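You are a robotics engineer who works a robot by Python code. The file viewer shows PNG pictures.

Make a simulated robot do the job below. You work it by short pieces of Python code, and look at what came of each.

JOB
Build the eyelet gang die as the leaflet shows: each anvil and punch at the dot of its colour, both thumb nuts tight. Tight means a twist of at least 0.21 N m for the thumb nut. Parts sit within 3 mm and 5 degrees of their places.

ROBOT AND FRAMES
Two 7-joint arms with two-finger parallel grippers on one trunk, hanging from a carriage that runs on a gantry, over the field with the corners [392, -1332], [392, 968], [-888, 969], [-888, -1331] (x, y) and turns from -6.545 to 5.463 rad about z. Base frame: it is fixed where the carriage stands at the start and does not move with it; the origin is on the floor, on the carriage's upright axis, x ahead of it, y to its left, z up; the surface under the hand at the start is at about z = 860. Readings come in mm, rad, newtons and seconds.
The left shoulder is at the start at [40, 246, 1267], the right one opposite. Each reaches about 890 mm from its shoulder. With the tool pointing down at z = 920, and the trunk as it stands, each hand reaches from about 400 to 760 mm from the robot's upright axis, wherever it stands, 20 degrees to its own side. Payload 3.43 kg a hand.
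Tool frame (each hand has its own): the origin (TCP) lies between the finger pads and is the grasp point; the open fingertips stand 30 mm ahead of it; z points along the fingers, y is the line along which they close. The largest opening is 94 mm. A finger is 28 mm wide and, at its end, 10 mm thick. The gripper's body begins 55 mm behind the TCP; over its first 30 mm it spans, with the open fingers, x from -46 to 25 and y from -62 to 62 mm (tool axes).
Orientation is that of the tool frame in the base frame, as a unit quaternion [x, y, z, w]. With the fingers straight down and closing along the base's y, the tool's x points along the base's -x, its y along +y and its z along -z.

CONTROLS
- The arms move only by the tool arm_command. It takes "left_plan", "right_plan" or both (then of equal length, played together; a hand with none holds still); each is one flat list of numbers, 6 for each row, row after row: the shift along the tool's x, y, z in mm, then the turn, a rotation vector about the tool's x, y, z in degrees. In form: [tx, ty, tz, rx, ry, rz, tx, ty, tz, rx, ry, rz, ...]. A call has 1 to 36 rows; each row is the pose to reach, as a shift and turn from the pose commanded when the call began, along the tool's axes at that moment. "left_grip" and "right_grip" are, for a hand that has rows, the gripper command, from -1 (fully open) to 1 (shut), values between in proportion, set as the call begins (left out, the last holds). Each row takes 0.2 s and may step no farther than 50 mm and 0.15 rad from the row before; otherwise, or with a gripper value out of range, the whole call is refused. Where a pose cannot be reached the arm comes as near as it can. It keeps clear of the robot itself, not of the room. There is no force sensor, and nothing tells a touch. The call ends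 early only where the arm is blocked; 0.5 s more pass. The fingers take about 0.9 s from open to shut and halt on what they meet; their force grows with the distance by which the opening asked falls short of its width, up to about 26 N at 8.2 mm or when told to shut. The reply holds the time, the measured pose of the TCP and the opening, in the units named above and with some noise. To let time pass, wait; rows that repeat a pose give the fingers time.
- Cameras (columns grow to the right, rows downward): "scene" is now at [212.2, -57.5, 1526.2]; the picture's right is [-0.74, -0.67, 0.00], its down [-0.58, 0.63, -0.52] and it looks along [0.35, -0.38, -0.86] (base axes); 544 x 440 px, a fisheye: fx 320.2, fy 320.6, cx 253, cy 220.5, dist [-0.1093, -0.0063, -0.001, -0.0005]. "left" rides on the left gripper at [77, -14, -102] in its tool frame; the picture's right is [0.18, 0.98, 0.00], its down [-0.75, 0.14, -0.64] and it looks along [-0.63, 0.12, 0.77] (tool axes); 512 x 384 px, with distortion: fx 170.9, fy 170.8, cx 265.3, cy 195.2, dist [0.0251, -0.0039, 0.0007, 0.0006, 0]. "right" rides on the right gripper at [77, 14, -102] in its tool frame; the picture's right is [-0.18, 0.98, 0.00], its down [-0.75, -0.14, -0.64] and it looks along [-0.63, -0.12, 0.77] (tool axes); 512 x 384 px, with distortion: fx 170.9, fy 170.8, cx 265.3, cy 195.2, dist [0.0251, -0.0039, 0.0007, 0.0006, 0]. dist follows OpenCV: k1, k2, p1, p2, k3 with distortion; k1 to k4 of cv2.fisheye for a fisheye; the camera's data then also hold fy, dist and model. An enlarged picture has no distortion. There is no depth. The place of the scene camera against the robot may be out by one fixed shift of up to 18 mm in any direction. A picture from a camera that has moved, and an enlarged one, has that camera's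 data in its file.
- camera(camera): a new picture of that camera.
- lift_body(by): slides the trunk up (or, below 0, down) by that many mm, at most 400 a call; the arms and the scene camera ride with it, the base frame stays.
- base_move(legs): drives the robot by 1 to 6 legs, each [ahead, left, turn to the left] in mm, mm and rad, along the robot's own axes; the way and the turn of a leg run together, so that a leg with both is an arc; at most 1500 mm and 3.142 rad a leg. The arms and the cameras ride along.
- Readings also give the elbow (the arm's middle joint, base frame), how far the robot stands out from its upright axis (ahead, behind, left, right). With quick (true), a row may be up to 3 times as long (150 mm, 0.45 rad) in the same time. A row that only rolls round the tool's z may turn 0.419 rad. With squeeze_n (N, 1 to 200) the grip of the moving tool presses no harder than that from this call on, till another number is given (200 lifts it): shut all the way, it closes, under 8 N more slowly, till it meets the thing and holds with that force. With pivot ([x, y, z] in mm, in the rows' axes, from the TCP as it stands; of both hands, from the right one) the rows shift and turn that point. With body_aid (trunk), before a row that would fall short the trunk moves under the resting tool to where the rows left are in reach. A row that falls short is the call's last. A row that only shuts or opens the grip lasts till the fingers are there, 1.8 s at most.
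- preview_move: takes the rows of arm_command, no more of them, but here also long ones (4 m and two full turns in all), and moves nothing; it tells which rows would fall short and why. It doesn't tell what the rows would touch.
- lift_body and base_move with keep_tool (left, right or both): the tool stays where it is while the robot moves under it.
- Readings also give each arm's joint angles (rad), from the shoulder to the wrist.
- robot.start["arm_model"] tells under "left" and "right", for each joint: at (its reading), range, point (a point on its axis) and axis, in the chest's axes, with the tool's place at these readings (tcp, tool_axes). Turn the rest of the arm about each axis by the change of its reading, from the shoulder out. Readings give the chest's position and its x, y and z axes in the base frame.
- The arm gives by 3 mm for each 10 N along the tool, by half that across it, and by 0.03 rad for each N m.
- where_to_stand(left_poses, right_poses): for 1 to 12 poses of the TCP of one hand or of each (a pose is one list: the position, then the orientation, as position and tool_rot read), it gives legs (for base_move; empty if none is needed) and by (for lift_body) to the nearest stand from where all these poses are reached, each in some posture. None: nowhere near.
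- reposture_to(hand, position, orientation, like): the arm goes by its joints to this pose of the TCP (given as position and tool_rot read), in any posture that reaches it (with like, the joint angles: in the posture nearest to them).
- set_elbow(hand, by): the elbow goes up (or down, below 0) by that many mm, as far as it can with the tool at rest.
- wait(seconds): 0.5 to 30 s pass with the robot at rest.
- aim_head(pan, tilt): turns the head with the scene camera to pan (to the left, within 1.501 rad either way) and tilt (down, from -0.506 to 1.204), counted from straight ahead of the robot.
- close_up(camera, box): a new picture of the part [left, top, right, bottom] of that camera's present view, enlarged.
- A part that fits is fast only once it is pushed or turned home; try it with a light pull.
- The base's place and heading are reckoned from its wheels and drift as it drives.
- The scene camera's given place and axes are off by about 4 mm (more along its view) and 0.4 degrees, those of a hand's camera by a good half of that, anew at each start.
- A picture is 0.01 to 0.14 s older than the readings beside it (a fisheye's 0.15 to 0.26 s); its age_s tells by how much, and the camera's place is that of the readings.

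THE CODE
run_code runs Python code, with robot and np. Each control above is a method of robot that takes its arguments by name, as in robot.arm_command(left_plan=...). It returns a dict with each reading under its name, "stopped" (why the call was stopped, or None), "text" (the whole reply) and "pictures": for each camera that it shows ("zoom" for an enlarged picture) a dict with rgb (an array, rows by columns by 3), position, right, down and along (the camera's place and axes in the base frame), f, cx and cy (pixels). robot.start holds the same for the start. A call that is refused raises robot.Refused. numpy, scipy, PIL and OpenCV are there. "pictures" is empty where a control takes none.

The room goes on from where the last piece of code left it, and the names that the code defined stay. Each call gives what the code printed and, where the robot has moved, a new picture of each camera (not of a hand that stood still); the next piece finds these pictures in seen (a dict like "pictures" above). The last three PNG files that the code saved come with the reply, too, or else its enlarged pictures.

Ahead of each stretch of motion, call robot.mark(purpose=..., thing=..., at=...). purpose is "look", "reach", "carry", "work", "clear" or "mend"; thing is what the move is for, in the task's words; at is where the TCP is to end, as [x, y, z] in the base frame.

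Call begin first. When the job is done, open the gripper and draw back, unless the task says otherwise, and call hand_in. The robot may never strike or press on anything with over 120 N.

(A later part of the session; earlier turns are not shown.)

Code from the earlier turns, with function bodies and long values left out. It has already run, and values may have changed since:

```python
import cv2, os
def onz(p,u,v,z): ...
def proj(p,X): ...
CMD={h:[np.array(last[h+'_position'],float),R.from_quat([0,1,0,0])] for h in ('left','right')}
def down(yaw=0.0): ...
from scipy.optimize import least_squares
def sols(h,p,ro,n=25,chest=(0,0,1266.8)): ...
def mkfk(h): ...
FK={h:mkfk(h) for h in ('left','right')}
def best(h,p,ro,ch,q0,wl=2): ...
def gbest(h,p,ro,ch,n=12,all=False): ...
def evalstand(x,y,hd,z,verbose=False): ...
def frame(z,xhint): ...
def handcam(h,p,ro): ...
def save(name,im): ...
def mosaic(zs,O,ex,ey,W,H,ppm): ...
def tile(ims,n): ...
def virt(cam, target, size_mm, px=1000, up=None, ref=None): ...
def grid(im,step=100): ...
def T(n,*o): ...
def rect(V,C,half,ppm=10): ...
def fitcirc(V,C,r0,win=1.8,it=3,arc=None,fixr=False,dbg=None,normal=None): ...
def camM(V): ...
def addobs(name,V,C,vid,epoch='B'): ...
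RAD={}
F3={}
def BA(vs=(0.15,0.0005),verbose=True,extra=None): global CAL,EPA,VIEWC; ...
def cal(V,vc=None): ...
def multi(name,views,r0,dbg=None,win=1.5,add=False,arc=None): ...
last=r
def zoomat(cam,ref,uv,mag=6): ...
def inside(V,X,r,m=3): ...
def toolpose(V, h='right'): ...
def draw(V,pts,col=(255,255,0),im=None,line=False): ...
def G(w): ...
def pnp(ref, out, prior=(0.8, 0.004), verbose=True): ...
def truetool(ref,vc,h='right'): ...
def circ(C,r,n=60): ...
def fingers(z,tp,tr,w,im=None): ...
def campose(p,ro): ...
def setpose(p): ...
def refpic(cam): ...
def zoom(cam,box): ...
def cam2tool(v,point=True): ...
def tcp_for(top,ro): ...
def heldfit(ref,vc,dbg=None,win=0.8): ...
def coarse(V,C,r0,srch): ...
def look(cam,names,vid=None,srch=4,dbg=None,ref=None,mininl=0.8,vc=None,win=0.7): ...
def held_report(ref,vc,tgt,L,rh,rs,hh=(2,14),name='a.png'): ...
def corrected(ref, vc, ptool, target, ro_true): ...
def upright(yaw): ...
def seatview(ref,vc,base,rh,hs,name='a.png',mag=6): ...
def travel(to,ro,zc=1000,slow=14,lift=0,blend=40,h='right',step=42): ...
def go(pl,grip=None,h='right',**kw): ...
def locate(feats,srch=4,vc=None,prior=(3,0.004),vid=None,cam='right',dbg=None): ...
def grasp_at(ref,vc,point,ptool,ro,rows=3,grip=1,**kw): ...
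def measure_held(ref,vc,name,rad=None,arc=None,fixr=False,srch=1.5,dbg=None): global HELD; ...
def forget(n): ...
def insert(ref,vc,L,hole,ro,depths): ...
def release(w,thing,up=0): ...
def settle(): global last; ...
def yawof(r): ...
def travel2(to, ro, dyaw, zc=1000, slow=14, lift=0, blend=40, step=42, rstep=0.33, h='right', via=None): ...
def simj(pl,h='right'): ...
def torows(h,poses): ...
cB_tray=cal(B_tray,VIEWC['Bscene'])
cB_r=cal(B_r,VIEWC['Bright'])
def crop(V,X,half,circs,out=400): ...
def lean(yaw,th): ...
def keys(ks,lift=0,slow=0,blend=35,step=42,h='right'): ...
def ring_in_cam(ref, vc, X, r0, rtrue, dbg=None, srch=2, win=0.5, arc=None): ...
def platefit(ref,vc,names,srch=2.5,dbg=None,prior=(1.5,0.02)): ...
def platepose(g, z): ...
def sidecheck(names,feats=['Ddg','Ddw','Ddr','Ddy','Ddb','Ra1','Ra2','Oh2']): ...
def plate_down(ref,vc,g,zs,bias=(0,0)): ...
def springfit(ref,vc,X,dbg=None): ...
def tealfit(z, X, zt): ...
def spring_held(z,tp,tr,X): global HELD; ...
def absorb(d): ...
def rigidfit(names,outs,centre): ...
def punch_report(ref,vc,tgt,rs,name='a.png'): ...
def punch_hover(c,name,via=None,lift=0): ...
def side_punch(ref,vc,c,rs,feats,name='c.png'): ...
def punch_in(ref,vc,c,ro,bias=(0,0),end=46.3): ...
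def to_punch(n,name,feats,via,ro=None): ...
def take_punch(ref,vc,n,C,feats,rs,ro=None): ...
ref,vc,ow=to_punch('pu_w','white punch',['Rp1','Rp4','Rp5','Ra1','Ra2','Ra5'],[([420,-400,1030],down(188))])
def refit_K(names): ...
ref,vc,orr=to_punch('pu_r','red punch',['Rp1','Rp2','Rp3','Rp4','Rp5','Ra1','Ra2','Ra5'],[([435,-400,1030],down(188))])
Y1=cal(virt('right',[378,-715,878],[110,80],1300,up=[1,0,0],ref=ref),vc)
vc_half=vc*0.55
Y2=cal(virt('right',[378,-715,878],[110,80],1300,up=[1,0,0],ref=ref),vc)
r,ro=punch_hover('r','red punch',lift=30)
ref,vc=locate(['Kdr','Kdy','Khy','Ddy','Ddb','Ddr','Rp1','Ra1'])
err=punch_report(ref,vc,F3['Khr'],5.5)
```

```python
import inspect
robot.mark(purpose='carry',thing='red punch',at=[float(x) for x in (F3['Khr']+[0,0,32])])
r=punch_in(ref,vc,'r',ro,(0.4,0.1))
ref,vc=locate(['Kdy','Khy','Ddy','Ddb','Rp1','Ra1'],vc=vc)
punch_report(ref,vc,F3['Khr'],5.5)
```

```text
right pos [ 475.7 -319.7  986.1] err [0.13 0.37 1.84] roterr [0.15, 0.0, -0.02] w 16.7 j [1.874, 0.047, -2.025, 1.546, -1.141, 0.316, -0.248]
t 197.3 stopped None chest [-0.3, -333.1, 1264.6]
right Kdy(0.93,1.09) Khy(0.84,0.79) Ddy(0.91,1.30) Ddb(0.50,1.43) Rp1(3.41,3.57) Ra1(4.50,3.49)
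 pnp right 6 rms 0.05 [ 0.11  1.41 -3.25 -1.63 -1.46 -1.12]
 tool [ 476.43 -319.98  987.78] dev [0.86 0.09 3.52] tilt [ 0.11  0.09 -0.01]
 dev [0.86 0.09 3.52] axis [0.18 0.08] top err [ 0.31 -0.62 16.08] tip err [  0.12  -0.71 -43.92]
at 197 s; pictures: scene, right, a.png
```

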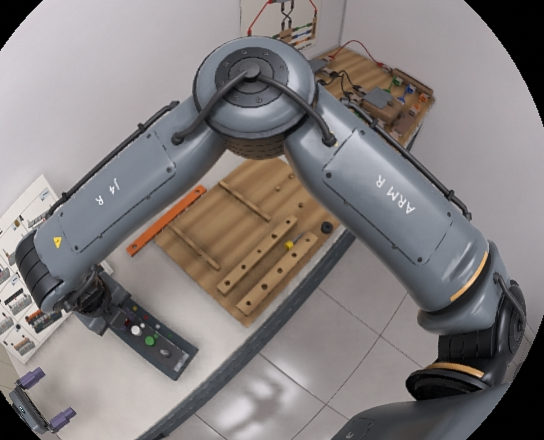

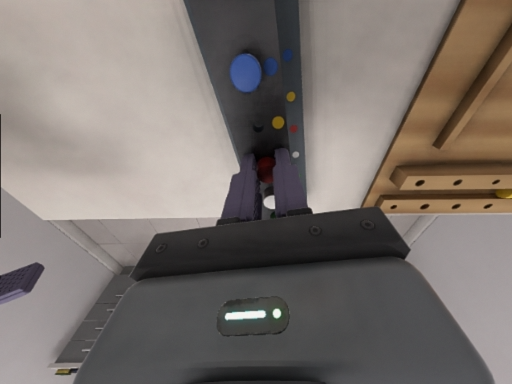

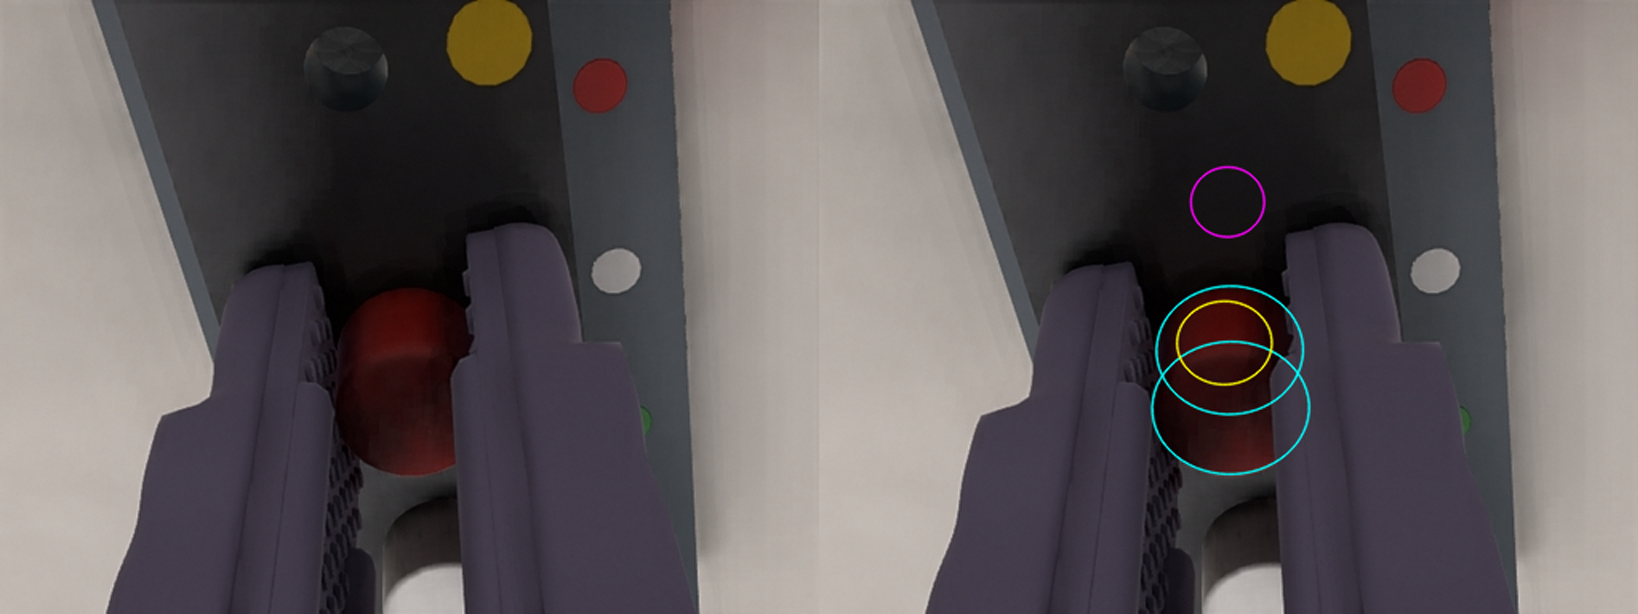

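```python
release(33,'red punch')
sref,svc=locate(['Oh1','Oh2','Rp5','Rp4','Rp3','Rp2','Rp1','Ra5','Ra4','Ra3','Ra2','Ra1'],cam='scene',prior=(2,0.002),srch=3)
YS=cal(virt('scene',[372,-715,875],[130,100],px=1200,ref=sref),svc)
save('a.png',grid(YS['rgb'].copy()))
save('b.png',grid(Y1['rgb'].copy()))
save('c.png',grid(Y2['rgb'].copy()))
print(YS['position'],Y1['position'],Y2['position'],cB_r['position'],cB_tray['position'])
```

```text
scene Oh1(0.18,0.81) Oh2(-0.10,0.87) Rp5(-0.15,1.03) Rp4(-0.13,0.98) Rp3(-0.04,0.97) Rp2(0.02,0.98) Rp1(0.05,0.94) Ra5(-0.11,1.02) Ra4(-0.10,1.03) Ra3(-0.06,1.03) Ra2(-0.03,1.01) Ra1(-0.03,1.01)
 pnp scene 12 rms 0.03 [ 0.47 -0.34  0.36  0.44  0.13 -0.76]
[ 217.5  -397.81 1520.21] [ 460.86 -679.04 1068.24] [ 459.64 -680.91 1047.42] [ 271.69 -796.45 1228.7 ] [ 217.51 -396.71 1520.48]
at 198 s; pictures: scene, right, a.png, b.png, c.png
```

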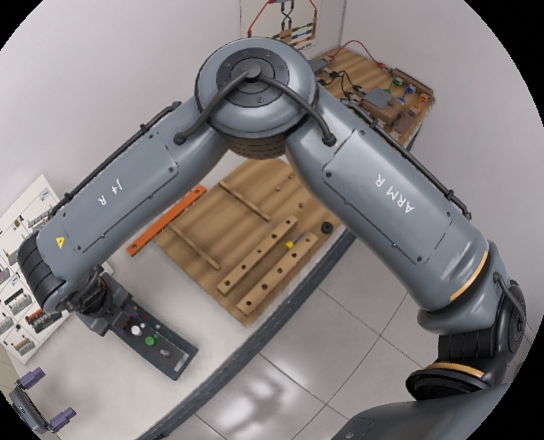

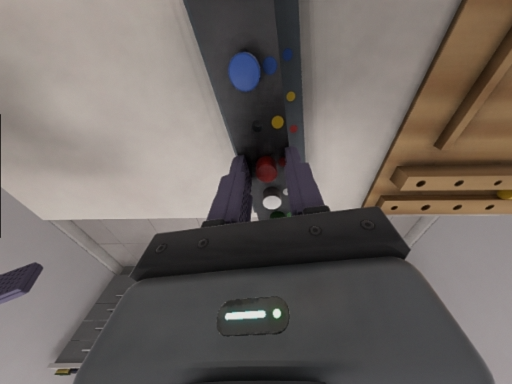

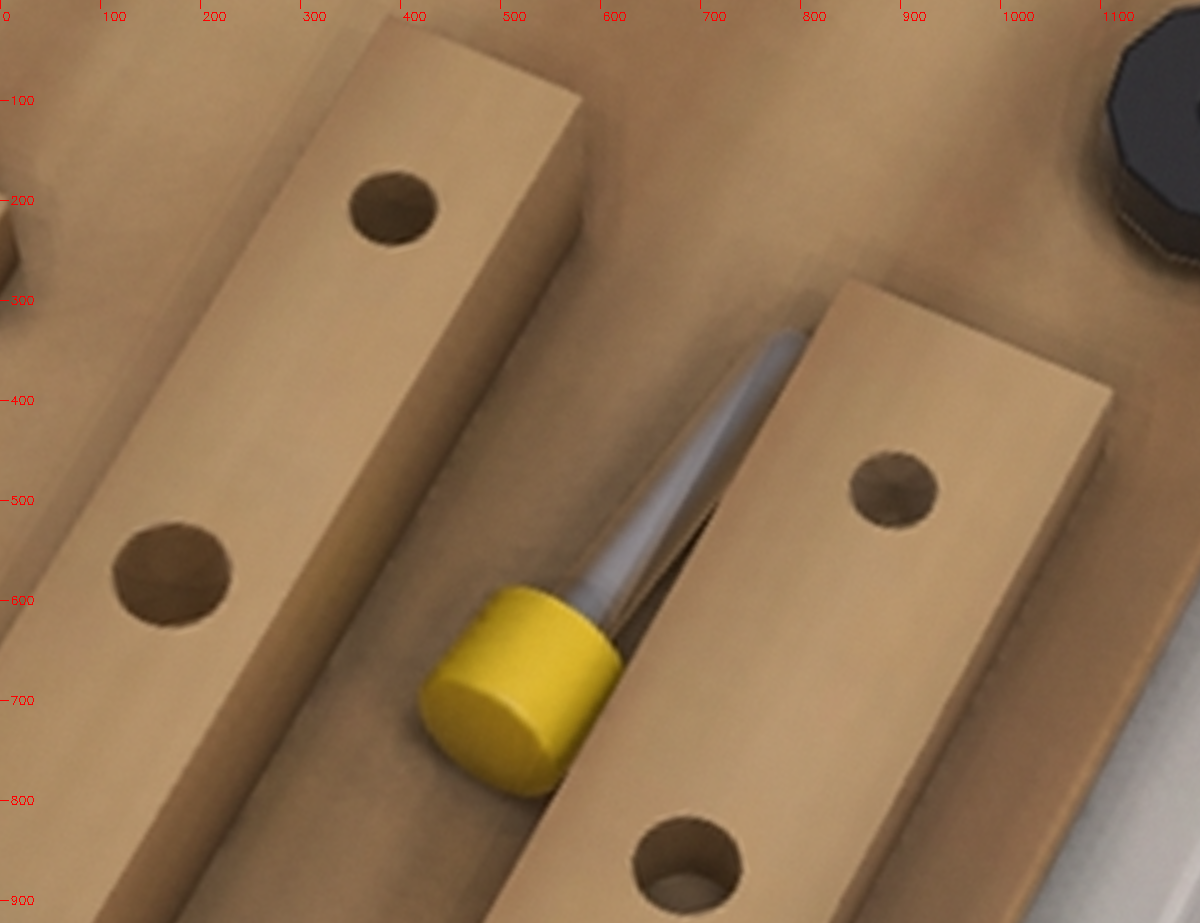

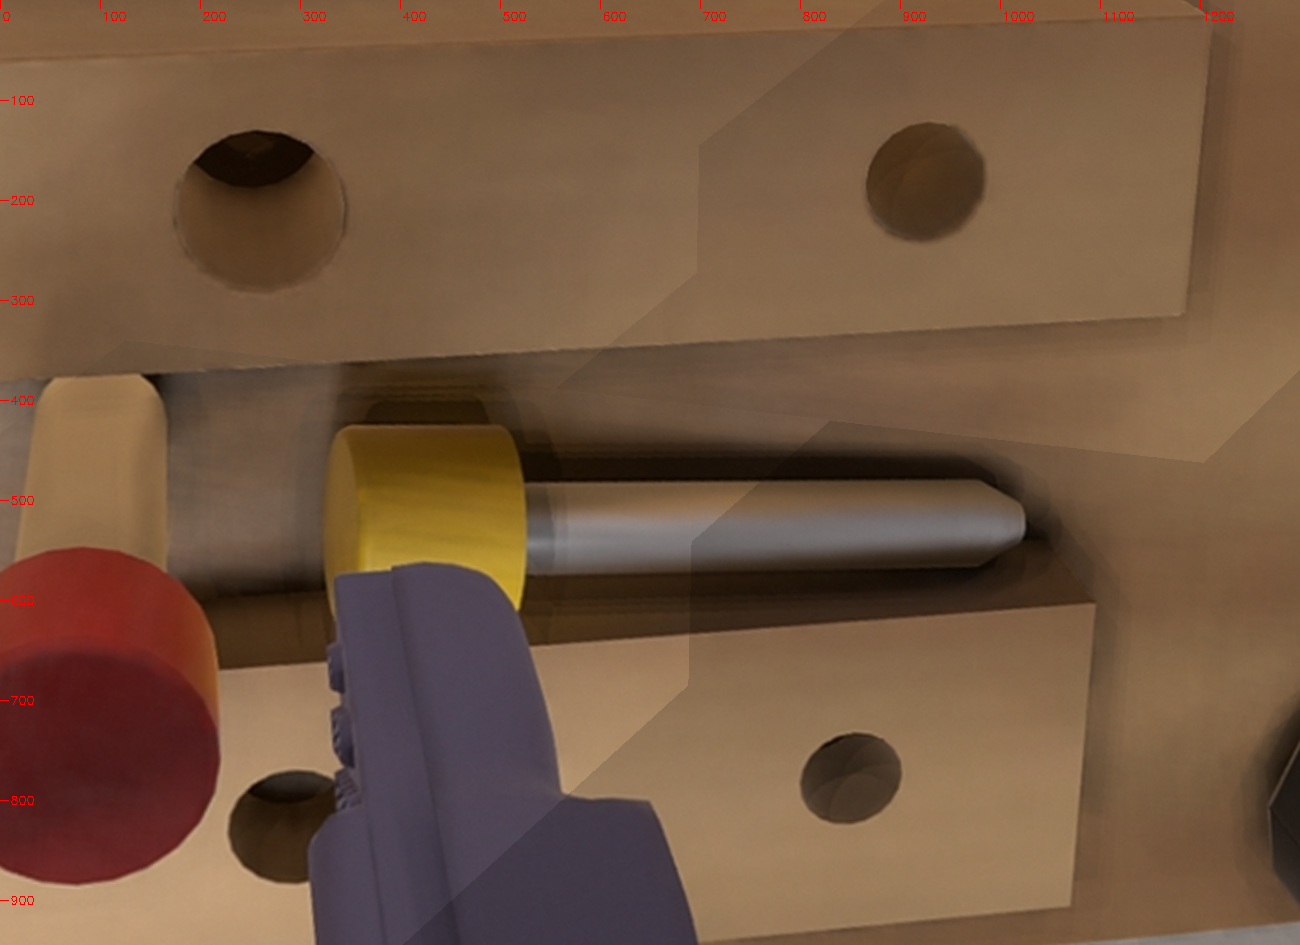

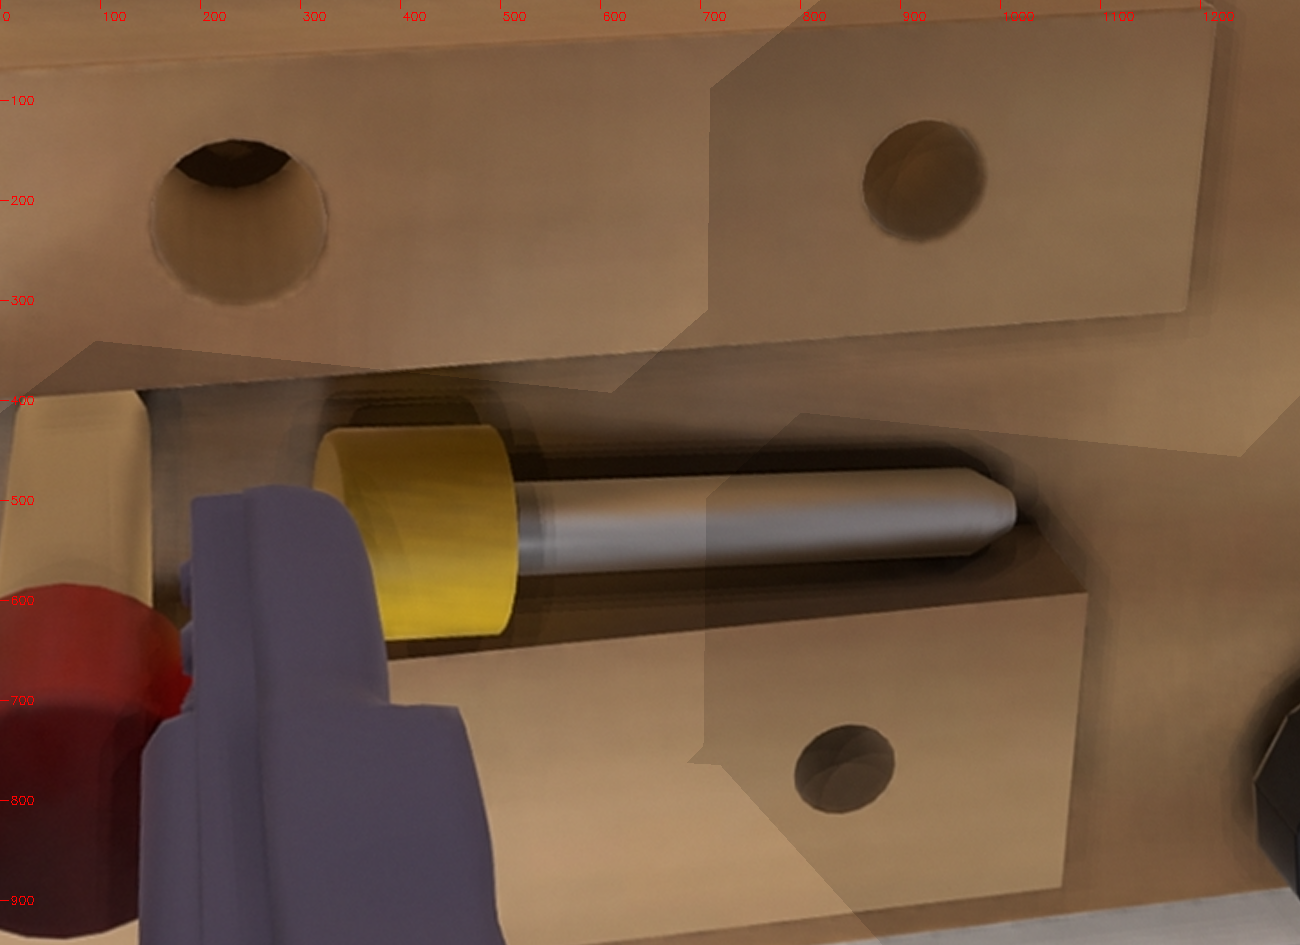

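```python
print('anvil rack corner',T('c',(YS,848,278),(Y1,1095,603),(Y2,1087,594)))
print('punch rack corner',T('c',(YS,582,98),(Y1,1185,315),(Y2,1186,311)))
print(onz(Y1,220,668,879.4),onz(Y2,390,660,879.4),onz(Y1,0,380,893.4),onz(Y2,0,398,893.4))
T('tip',(YS,797,332),(Y1,1022,523),(Y2,1013,506))
T('headtop',(YS,488,737),(Y1,343,535),(Y2,331,535))
T('floor corner punch rack',(YS,580,228),(YS,580,228.01)) if 0 else None
print(onz(YS,580,228,867.5))
def punch_model(top,ax,rs=4):
    # ax points from the tip to the head
    ax=ax/np.linalg.norm(ax); u=np.cross(ax,[0,0,1.]) if abs(ax[2])<0.9 else np.cross(ax,[1.,0,0]); u/=np.linalg.norm(u); v=np.cross(ax,u); t=np.linspace(0,2*np.pi,48)
    ring=lambda d,r: top-ax*d+r*(np.cos(t)[:,None]*u+np.sin(t)[:,None]*v)
    return [ring(0,8.4),ring(0.6,9),ring(13.4,9),ring(14,rs),ring(55.5,rs),ring(60,rs*0.45)]
def silh(V,top,ax,d,r):
    c=top-ax*d; w=np.cross(ax,c-V['position']); w/=np.linalg.norm(w); return proj(V,np.array([c+r*w,c-r*w]))
def linedist(p,a,b):
    d=(b-a)/np.linalg.norm(b-a); return abs((p-a)[0]*d[1]-(p-a)[1]*d[0])
obsY=[(Y1,'s',[(560,482),(950,479),(560,574),(950,567)]),(Y2,'s',[(560,480),(950,468),(560,574),(950,556)]),(Y1,'h',[(360,425),(495,425)]),(Y2,'h',[(345,429),(485,425),(400,639),(490,635)]),(YS,'h',[(428,678),(494,598)])]
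def res(x):
    top=x[:3]; ax=np.array([x[3],1,x[4]]); ax/=np.linalg.norm(ax); out=[]
    for V,k,pts in obsY:
        r_=4 if k=='s' else 9; A=silh(V,top,ax,0,r_); B=silh(V,top,ax,55,r_)
        for p in pts: p=np.array(p,float); out.append(min(linedist(p,A[0],B[0]),linedist(p,A[1],B[1])))
    out+=list(proj(YS,top).ravel()-[488,737])
    tip=top-60*ax
    out+=list(0.5*(proj(Y1,tip).ravel()-[1020,523]))+list(0.5*(proj(Y2,tip).ravel()-[1011,506]))+list(0.3*(proj(YS,tip).ravel()-[797,334]))
    return np.array(out)
so=least_squares(res,[373,-689,877,0.1,0.1]); print(so.x,np.round(so.fun,1))
YTOP=so.x[:3]; YAX=np.array([so.x[3],1,so.x[4]]); YAX/=np.linalg.norm(YAX); print(YTOP,YAX,YTOP-60*YAX,YTOP-7*YAX)
ims=[]
for V in (YS,Y1,Y2):
    im=None
    for rg in punch_model(YTOP,YAX): im=draw(V,rg,im=im,line=True,col=(0,255,255))
    ims.append(cv2.resize(im,(800,600)))
save('a.png',np.hstack(ims))
```

```text
c [ 363.66 -753.09  879.16] [0.0, 0.1, 0.1]
anvil rack corner [ 363.66 -753.09  879.16]
c [ 395.91 -753.02  893.24] [0.2, 0.1, 0.1]
punch rack corner [ 395.91 -753.02  893.24]
[ 364.01 -675.95  879.4 ] [ 363.84 -690.92  879.4 ] [ 396.1  -661.87  893.4 ] [ 396.1  -663.71  893.4 ]
tip [ 367.86 -749.27  869.69] [0.2, 0.2, 0.3]
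headtop [ 374.07 -686.92  875.86] [0.1, 0.2, 0.2]
[ 395.77 -751.98  867.5 ]
[ 373.78 -687.85  874.91    0.08    0.05] [ 0.1  0.5  0.3  0.2  0.3  0.3  0.8  1.2  0.3  0.2  1.5  0.9  0.   0.2  1.9  4.9  5.7 -1.1 -3.1 -0.5 -2.8  2.4 -4.7 -0.7]
[ 373.78 -687.85  874.91] [0.08 1.   0.05] [ 368.89 -747.57  871.94] [ 373.21 -694.81  874.57]
at 198 s; pictures: none, as the robot has not moved
```

```python
ref=refpic('right'); sref=refpic('scene')
z1=zoomat('scene',sref,np.array([45,400.]),6)
z2=zoomat('right',ref,np.array([25,280.]),6)
z3=zoomat('right',ref,np.array([265,180.]),4.5)
save('a.png',np.hstack([cv2.resize(z['rgb'],(660,520)) for z in (z1,z2,z3)]))
lref=refpic('left')
V=cal(virt('left',CMD['right'][0]+[0,0,0],[120,120],px=900,ref=lref)); save('b.png',V['rgb'])
save('c.png',cv2.resize(cB_tray['rgb'],None,fx=1,fy=1))
```

```text
at 198 s; pictures: a.png, b.png, c.png
```

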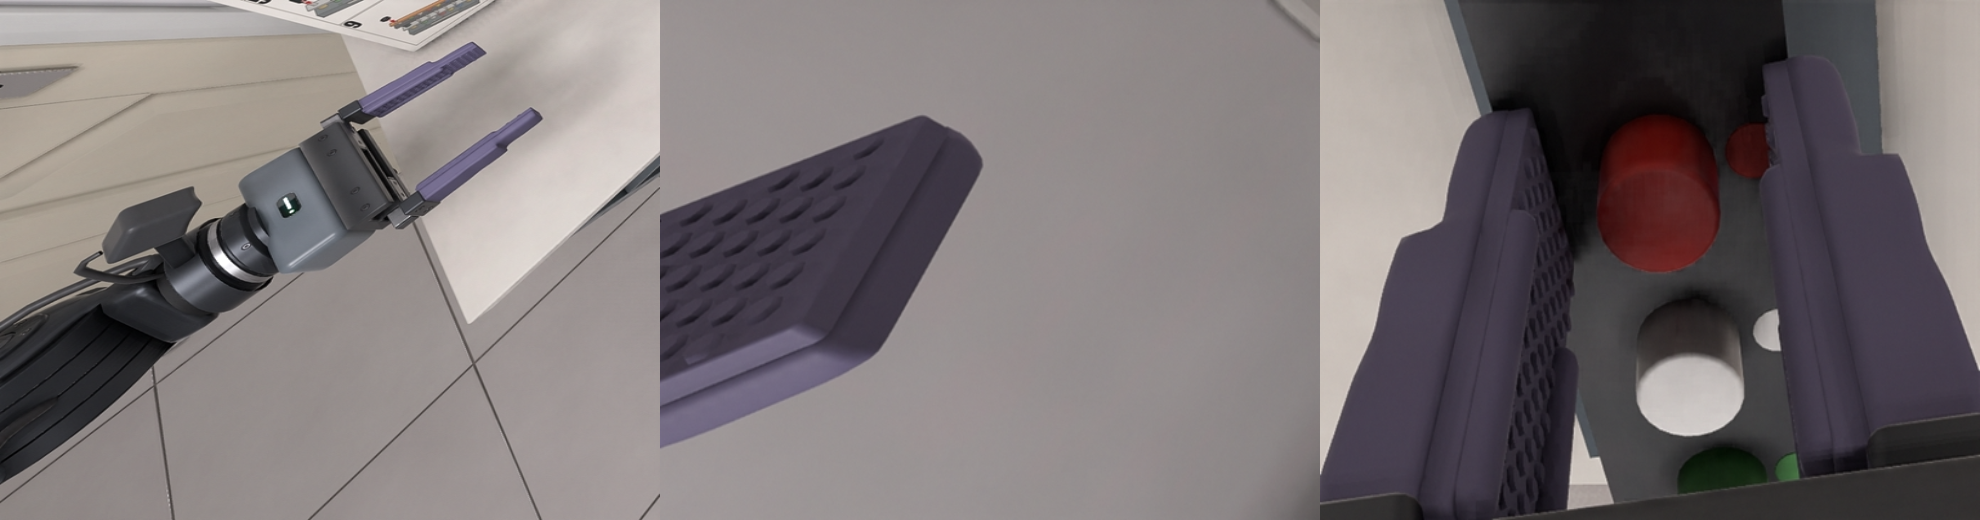

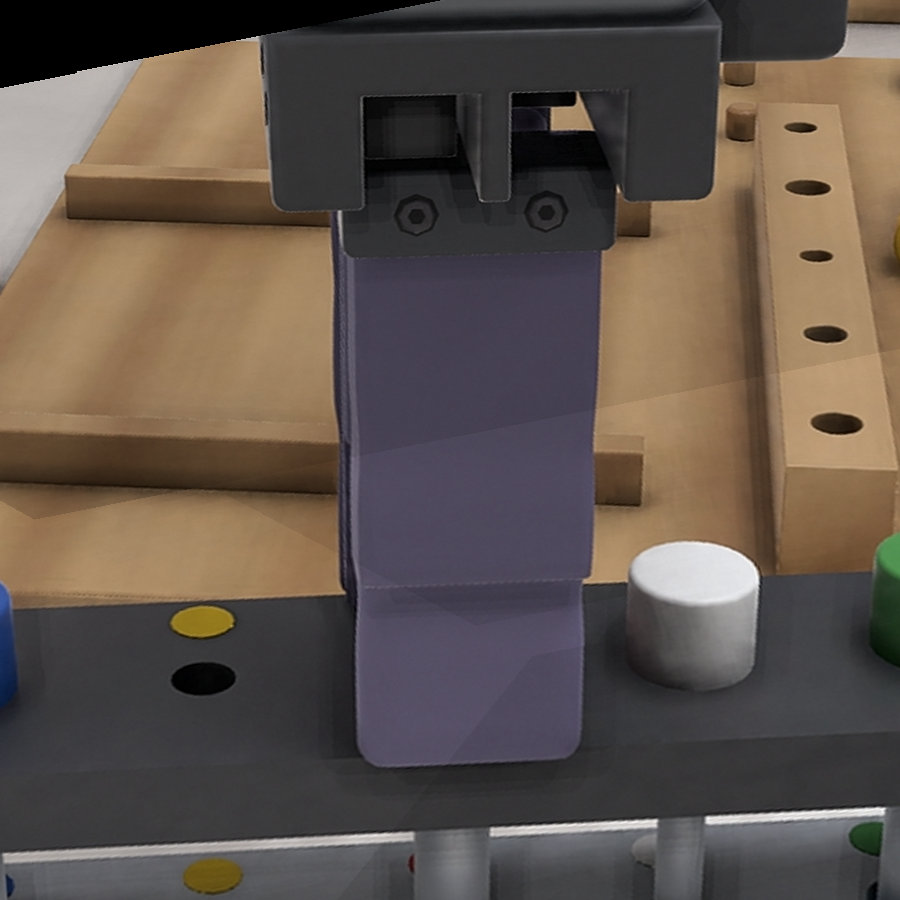

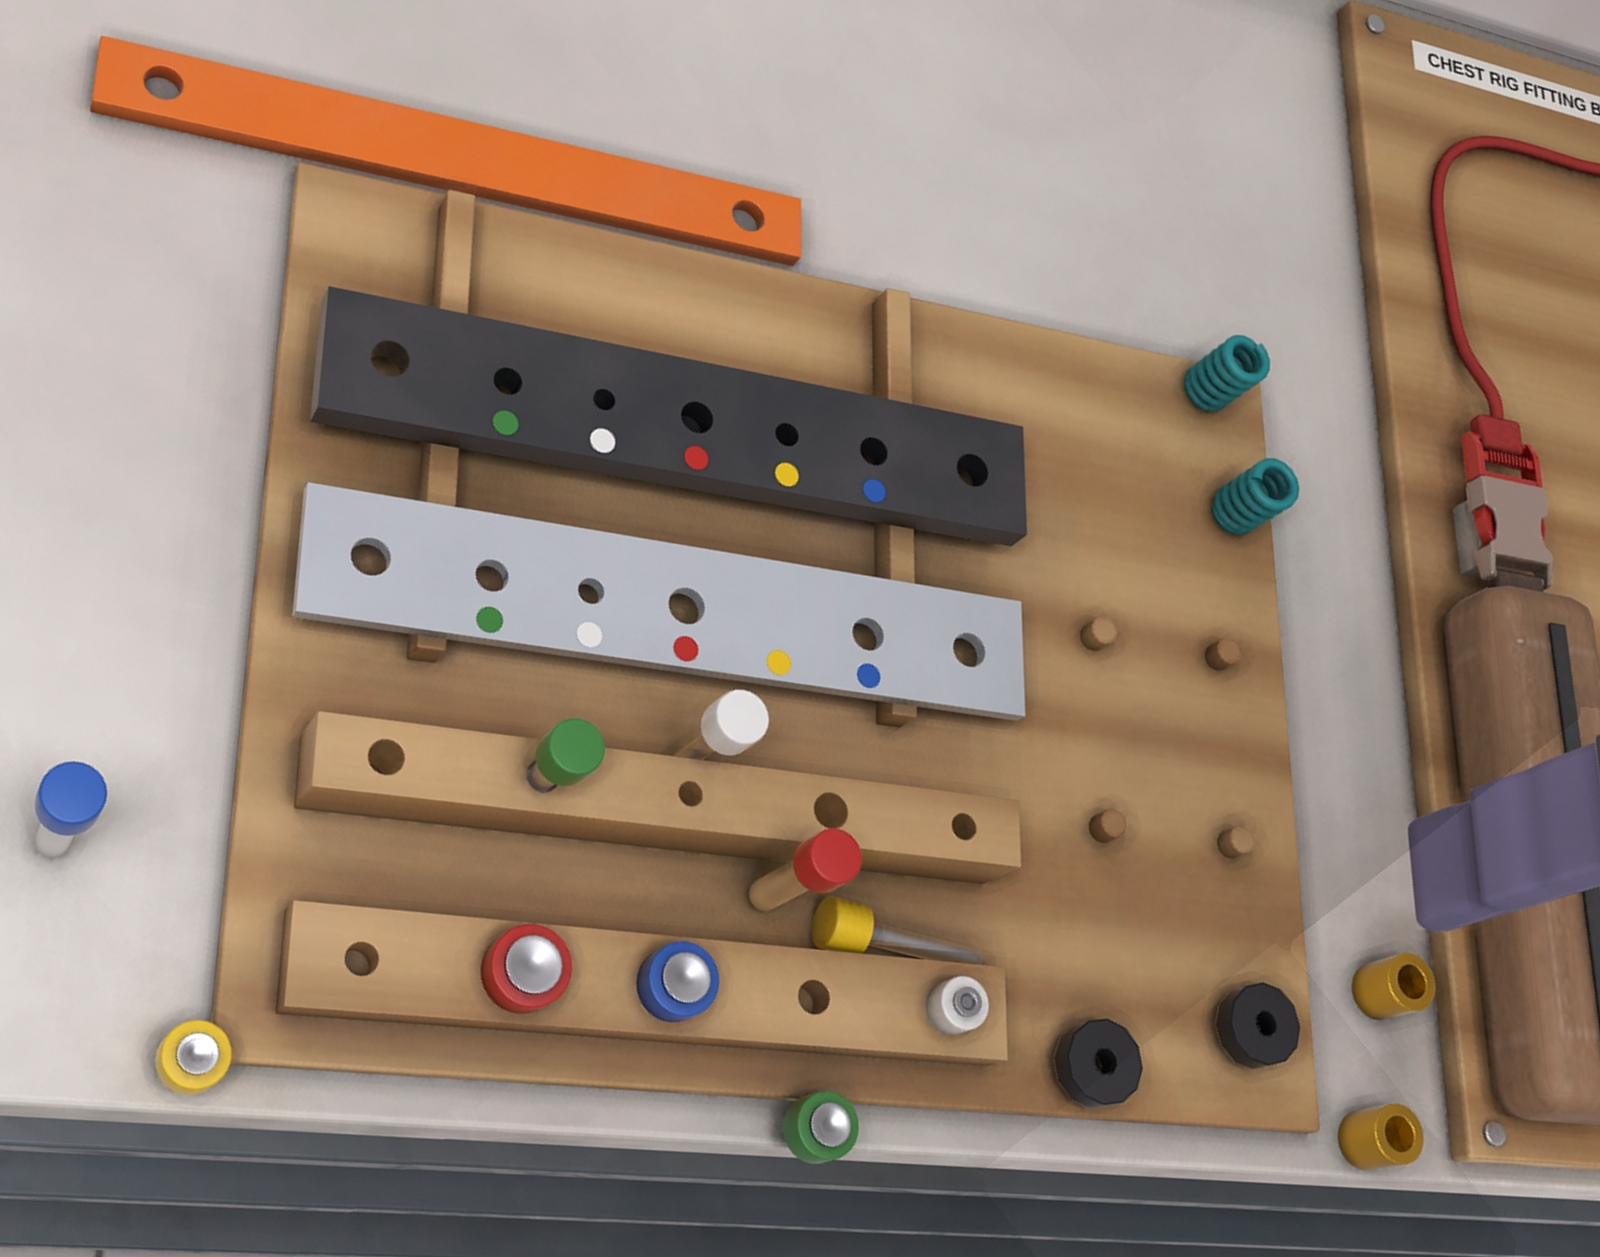

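```python
for uv in [(1110,822),(1238,840),(1101,631),(1225,652)]: print(onz(cB_tray,*uv,875.5))
def res2(x):
    top=x[:3]; ax=np.array([x[3],1,x[4]]); ax/=np.linalg.norm(ax); out=[]
    for V,k,pts in obsY:
        r_=x[6] if k=='s' else x[7]; A=silh(V,top,ax,0,r_); B=silh(V,top,ax,55,r_)
        for p in pts: p=np.array(p,float); out.append(min(linedist(p,A[0],B[0]),linedist(p,A[1],B[1])))
    out+=list(proj(YS,top).ravel()-[488,737]); tip=top-x[5]*ax
    out+=list(0.5*(proj(Y1,tip).ravel()-[1020,523]))+list(0.5*(proj(Y2,tip).ravel()-[1011,506]))+list(0.3*(proj(YS,tip).ravel()-[797,334]))
    return np.array(out)
so=least_squares(res2,[373,-689,877,0.1,0.1,61,4,9]); print(so.x,np.round(so.fun,1))
YTOP=so.x[:3]; YAX=np.array([so.x[3],1,so.x[4]]); YAX/=np.linalg.norm(YAX); print(YTOP,YAX,YTOP-so.x[5]*YAX,YTOP-7*YAX)
ims=[]
for V in (YS,Y1,Y2):
    im=None
    for rg in punch_model(YTOP,YAX): im=draw(V,rg,im=im,line=True,col=(0,255,255))
    ims.append(cv2.resize(im,(800,600)))
save('a.png',np.hstack(ims))
print(robot.start['arm_model']['right'])
```

```text
[ 421.42 -800.92  875.5 ]
[ 420.63 -856.24  875.5 ]
[ 495.39 -801.06  875.5 ]
[ 495.08 -856.32  875.5 ]
[ 374.   -687.21  875.38    0.11    0.1    62.77    4.03    8.96] [ 0.2  0.   0.7  0.1  0.1  0.4  0.7  0.3  0.9  0.7  0.7  0.1  0.   0.8  0.1  2.1  1.1  0.8  0.3 -0.5  0.1  1.6  0.7  1.5]
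[ 374.   -687.21  875.38] [0.11 0.99 0.1 ] [ 367.4  -749.29  868.88] [ 373.27 -694.14  874.66]
{'at': [-0.00087, 1.98392, 0.10332, 2.05129, -1.45875, 0.41068, 2.09701], 'range': [[-1.15192, 2.96706], [-0.40143, 2.56563], [-2.56563, 2.56563], [0.03491, 2.51327], [-1.46608, 1.46608], [-2.00713, 2.00713], [-3.00197, 3.00197]], 'point': [[40.0, -173.2, 0.0], [40.0, -246.2, 0.0], [40.0, -339.3, 40.8], [71.2, -555.2, 139.0], [335.2, -449.8, 122.4], [350.9, -476.8, 50.8], [350.9, -476.8, -4.2]], 'axis': [[0.0, -1.0, 0.0], [-1.0, 0.0, 0.0008], [0.0003, -0.9159, 0.4015], [-0.1023, 0.3994, 0.9111], [0.4601, -0.793, 0.3993], [0.865, 0.5018, -0.0001], [0.0, -0.0002, -1.0]], 'slides': [False, False, False, False, False, False, False], 'tcp': [350.9, -476.8, -139.2], 'tool_axes': [[-1.0, 0.0005, 0.0], [0.0005, 1.0, -0.0002], [0.0, -0.0002, -1.0]]}
at 198 s; pictures: none, as the robot has not moved
```

```python
ims=[]
for V,b in ((YS,(380,280,900,830)),(Y1,(280,380,1080,680)),(Y2,(280,380,1080,680))):
    im=None
    for rg in punch_model(YTOP,YAX): im=draw(V,rg,im=im,line=True,col=(0,255,255))
    ims.append(im[b[1]:b[3],b[0]:b[2]])
save('a.png',np.hstack([cv2.resize(ims[0],(567,600)),np.vstack(ims[1:])]))
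q=np.array(last['right_joint angles']); ch=np.array(last['chest position'])
seq=[((476,-320,1030),down(190)),((430,-480,1020),down(225)),((377,-664,950),down(270)),((377,-664,903),down(270)),((380,-775,903),down(270)),((380,-785,896),down(270)),((380,-770,950),down(270)),((410,-650,1000),lean(273,30)),((460,-500,1030),lean(276,60)),((513,-336,1030),lean(280,90)),((513,-336,968),lean(280,90))]
for p,r_ in seq:
    q,e,m,j=best('right',p,r_,ch,q); a,b,P,A=FK['right'](q); print(p,round(e,1),np.round(q,2),'margin %.2f j%d'%(m,j),'elbow',np.round(P[3]+ch),'wrist',np.round(P[5]+ch))
```

```text
(476, -320, 1030) 0.0 [ 2.01  0.05 -2.06  1.59 -1.1   0.43 -0.21] margin 0.37 j5 elbow [ 354. -568. 1395.] wrist [ 476. -320. 1220.]
(430, -480, 1020) 0.0 [ 2.05  0.52 -2.1   2.03 -1.14  0.25 -0.91] margin 0.32 j5 elbow [ 319. -725. 1392.] wrist [ 430. -480. 1210.]
(377, -664, 950) 0.0 [ 1.91  1.12 -2.16  2.16 -1.26 -0.03 -2.16] margin 0.20 j5 elbow [ 206. -874. 1305.] wrist [ 377. -664. 1140.]
(377, -664, 903) 0.0 [ 1.7   1.12 -2.07  2.09 -1.21 -0.13 -2.21] margin 0.25 j5 elbow [ 213. -872. 1273.] wrist [ 377. -664. 1093.]
(380, -775, 903) 0.0 [ 1.68  1.35 -2.01  1.92 -1.25 -0.09 -2.58] margin 0.22 j5 elbow [ 144. -903. 1263.] wrist [ 380. -775. 1093.]
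(380, -785, 896) 0.0 [ 1.64  1.36 -1.99  1.9  -1.24 -0.09 -2.62] margin 0.23 j5 elbow [ 140. -904. 1259.] wrist [ 380. -785. 1086.]
(380, -770, 950) 0.0 [ 1.93  1.35 -2.15  1.99 -1.34 -0.02 -2.53] margin 0.13 j5 elbow [ 138. -905. 1284.] wrist [ 380. -770. 1140.]
(410, -650, 1000) 0.0 [ 1.76  1.32 -1.88  1.96 -1.13  0.43 -2.49] margin 0.34 j5 elbow [ 152. -901. 1277.] wrist [ 415. -745. 1165.]
(460, -500, 1030) 0.0 [ 1.44  1.1  -1.66  1.84 -0.67  0.7  -2.28] margin 0.68 j4 elbow [ 218. -868. 1238.] wrist [ 477. -664. 1125.]
(513, -336, 1030) 0.0 [ 1.19  0.66 -1.65  1.47 -0.02  0.92 -2.02] margin 0.92 j3 elbow [ 305. -763. 1157.] wrist [ 546. -523. 1030.]
(513, -336, 968) 0.0 [ 1.13  0.59 -1.72  1.33  0.07  0.98 -2.05] margin 0.84 j3 elbow [ 308. -742. 1132.] wrist [ 546. -523.  968.]
at 198 s; pictures: a.png
```

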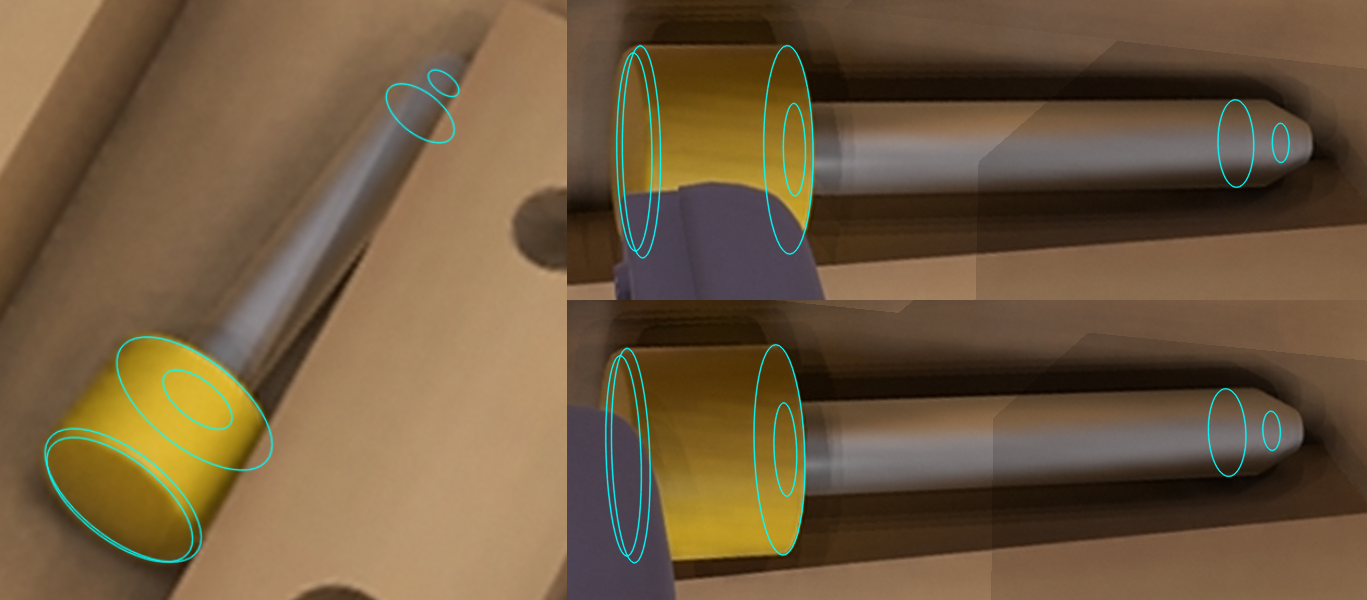

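```python
ro=down(273); p0,r0=CMD['right']; PS=np.array([376.5,-667.0,902.5])
pl=keys([(np.r_[p0[:2],1034],r0),((430,-480,1030),down(228)),((380,-650,990),down(270)),(PS+[0,0,38],ro)],slow=6,blend=30)
print(len(pl))
robot.mark(purpose='reach',thing='yellow punch',at=PS.tolist())
r=go(pl)
ref,vc=locate(['Ra2','Ra3','Rp2','Rp3','Rp4','Ra4','Rp1','Ra1'])
V=cal(virt('right',[378,-680,880],[110,110],px=900,ref=ref,up=[0,1,0]),vc)
im=None
for rg in punch_model(YTOP,YAX): im=draw(V,rg,im=im,line=True,col=(0,255,255))
im=draw(V,PS+ro.apply([[14,10,30],[14,-10,30],[-14,-10,30],[-14,10,30],[14,10,30]]),im=im,line=True)
save('a.png',im)
```

```text
16
right pos [ 375.4 -666.5  938.6] err [-1.1  0.5 -1.9] roterr [-0.0, -0.0, -0.0] w 32.6 j [1.953, 1.1, -2.255, 2.142, -1.196, -0.033, -2.222]
t 201.7 stopped None chest [-1.2, -334.1, 1265.2]
Rp1 not in view
Ra1 not in view
right Ra2(1.24,-0.07) Ra3(1.20,-0.25) Rp2(1.57,-0.09) Rp3(1.45,-0.38) Rp4(3.26,-1.52)! Ra4(1.11,-0.01)!
 pnp right 4 rms 0.03 [-1.31 -0.5   0.59 -0.4   0.27 -1.4 ]
 tool [ 375.23 -666.87  939.76] dev [-1.27  0.13 -0.74] tilt [-0.02  0.04  0.07]
at 202 s; pictures: scene, right, a.png
```

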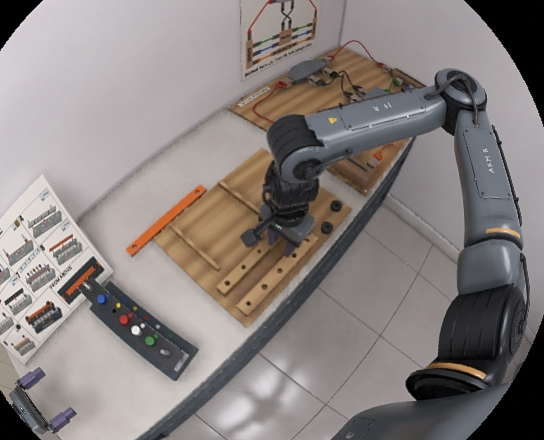

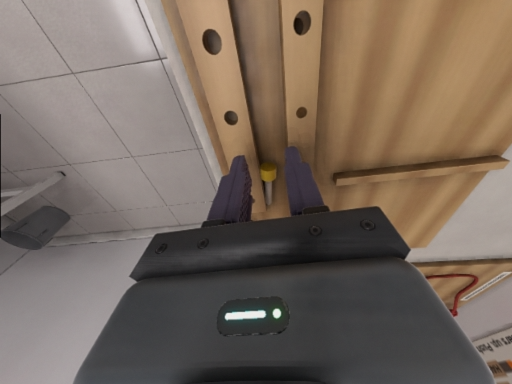

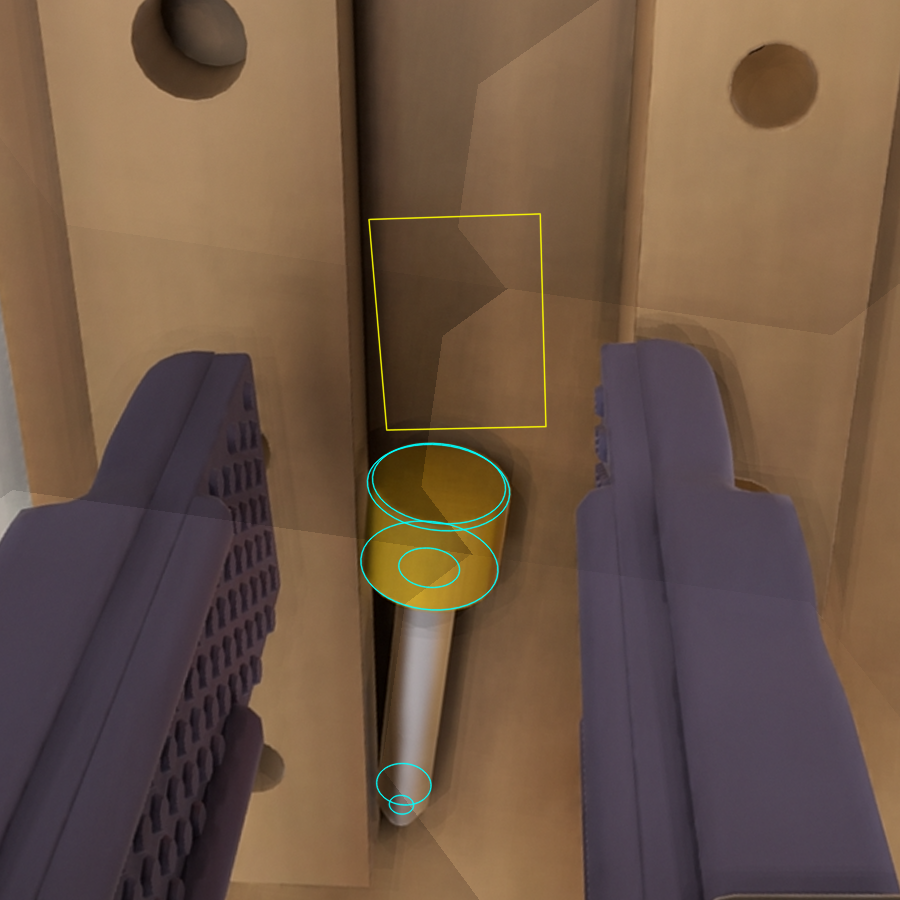

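```python
A=np.array([378.0,-667.0,902.5]); B=np.array([381.0,-772.0,902.5])
pl=[(np.r_[A[:2],z],ro) for z in (938.5,935.5,931.5,926.5,918,910,904.5)]+[(A+[0,-1.5,0.3],ro)]
for s in (5,9,15,23,33,44,55,66,77,87,95,101,104,105): pl.append((A+(B-A)*s/105,ro))
robot.mark(purpose='work',thing='yellow punch',at=B.tolist())
r=go(pl,grip=0.97)
ref,vc=locate(['Ra3','Rp3','Rp4','Ra4','Ra5','Rp5'])
V=cal(virt('right',[380,-785,880],[130,130],px=900,ref=ref,up=[0,1,0]),vc); save('a.png',V['rgb'])
sref,svc=locate(['Oh1','Oh2','Rp3','Rp2','Rp1','Ra3','Ra2','Ra1','Ra4','Rp4'],cam='scene',prior=(2,0.002),srch=3)
YS2=cal(virt('scene',[375,-805,875],[150,130],px=1000,ref=sref),svc); save('b.png',grid(YS2['rgb'].copy()))
```

```text
right pos [ 382.1 -773.1  902.6] err [ 1.1 -1.1  0.1] roterr [0.16, 0.0, -0.0] w 0.1 j [1.803, 1.309, -2.166, 1.92, -1.201, -0.066, -2.618]
t 206.3 stopped None chest [-0.2, -332.1, 1264.9]
Ra3 not in view
Rp3 not in view
Rp4 not in view
right Ra4(-0.24,-1.19) Ra5(-0.37,-0.95) Rp5(-0.65,-0.97)
 pnp right 3 rms 0.02 [ 0.32 -0.4  -1.19  1.32  1.07 -0.96]
 tool [ 381.61 -770.86  903.06] dev [0.61 1.14 0.56] tilt [ 0.07 -0.02  0.08]
scene Oh1(0.04,1.13) Oh2(-0.28,1.19) Rp3(-0.13,1.28) Rp2(-0.10,1.26) Rp1(-0.08,1.22) Ra3(-0.14,1.33) Ra2(-0.10,1.32) Ra1(-0.10,1.30) Ra4(-0.14,1.33) Rp4(-0.24,1.32)
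 pnp scene 10 rms 0.03 [ 0.53 -0.51  0.33  0.57  0.23 -0.73]
at 206 s; pictures: scene, right, a.png, b.png
```

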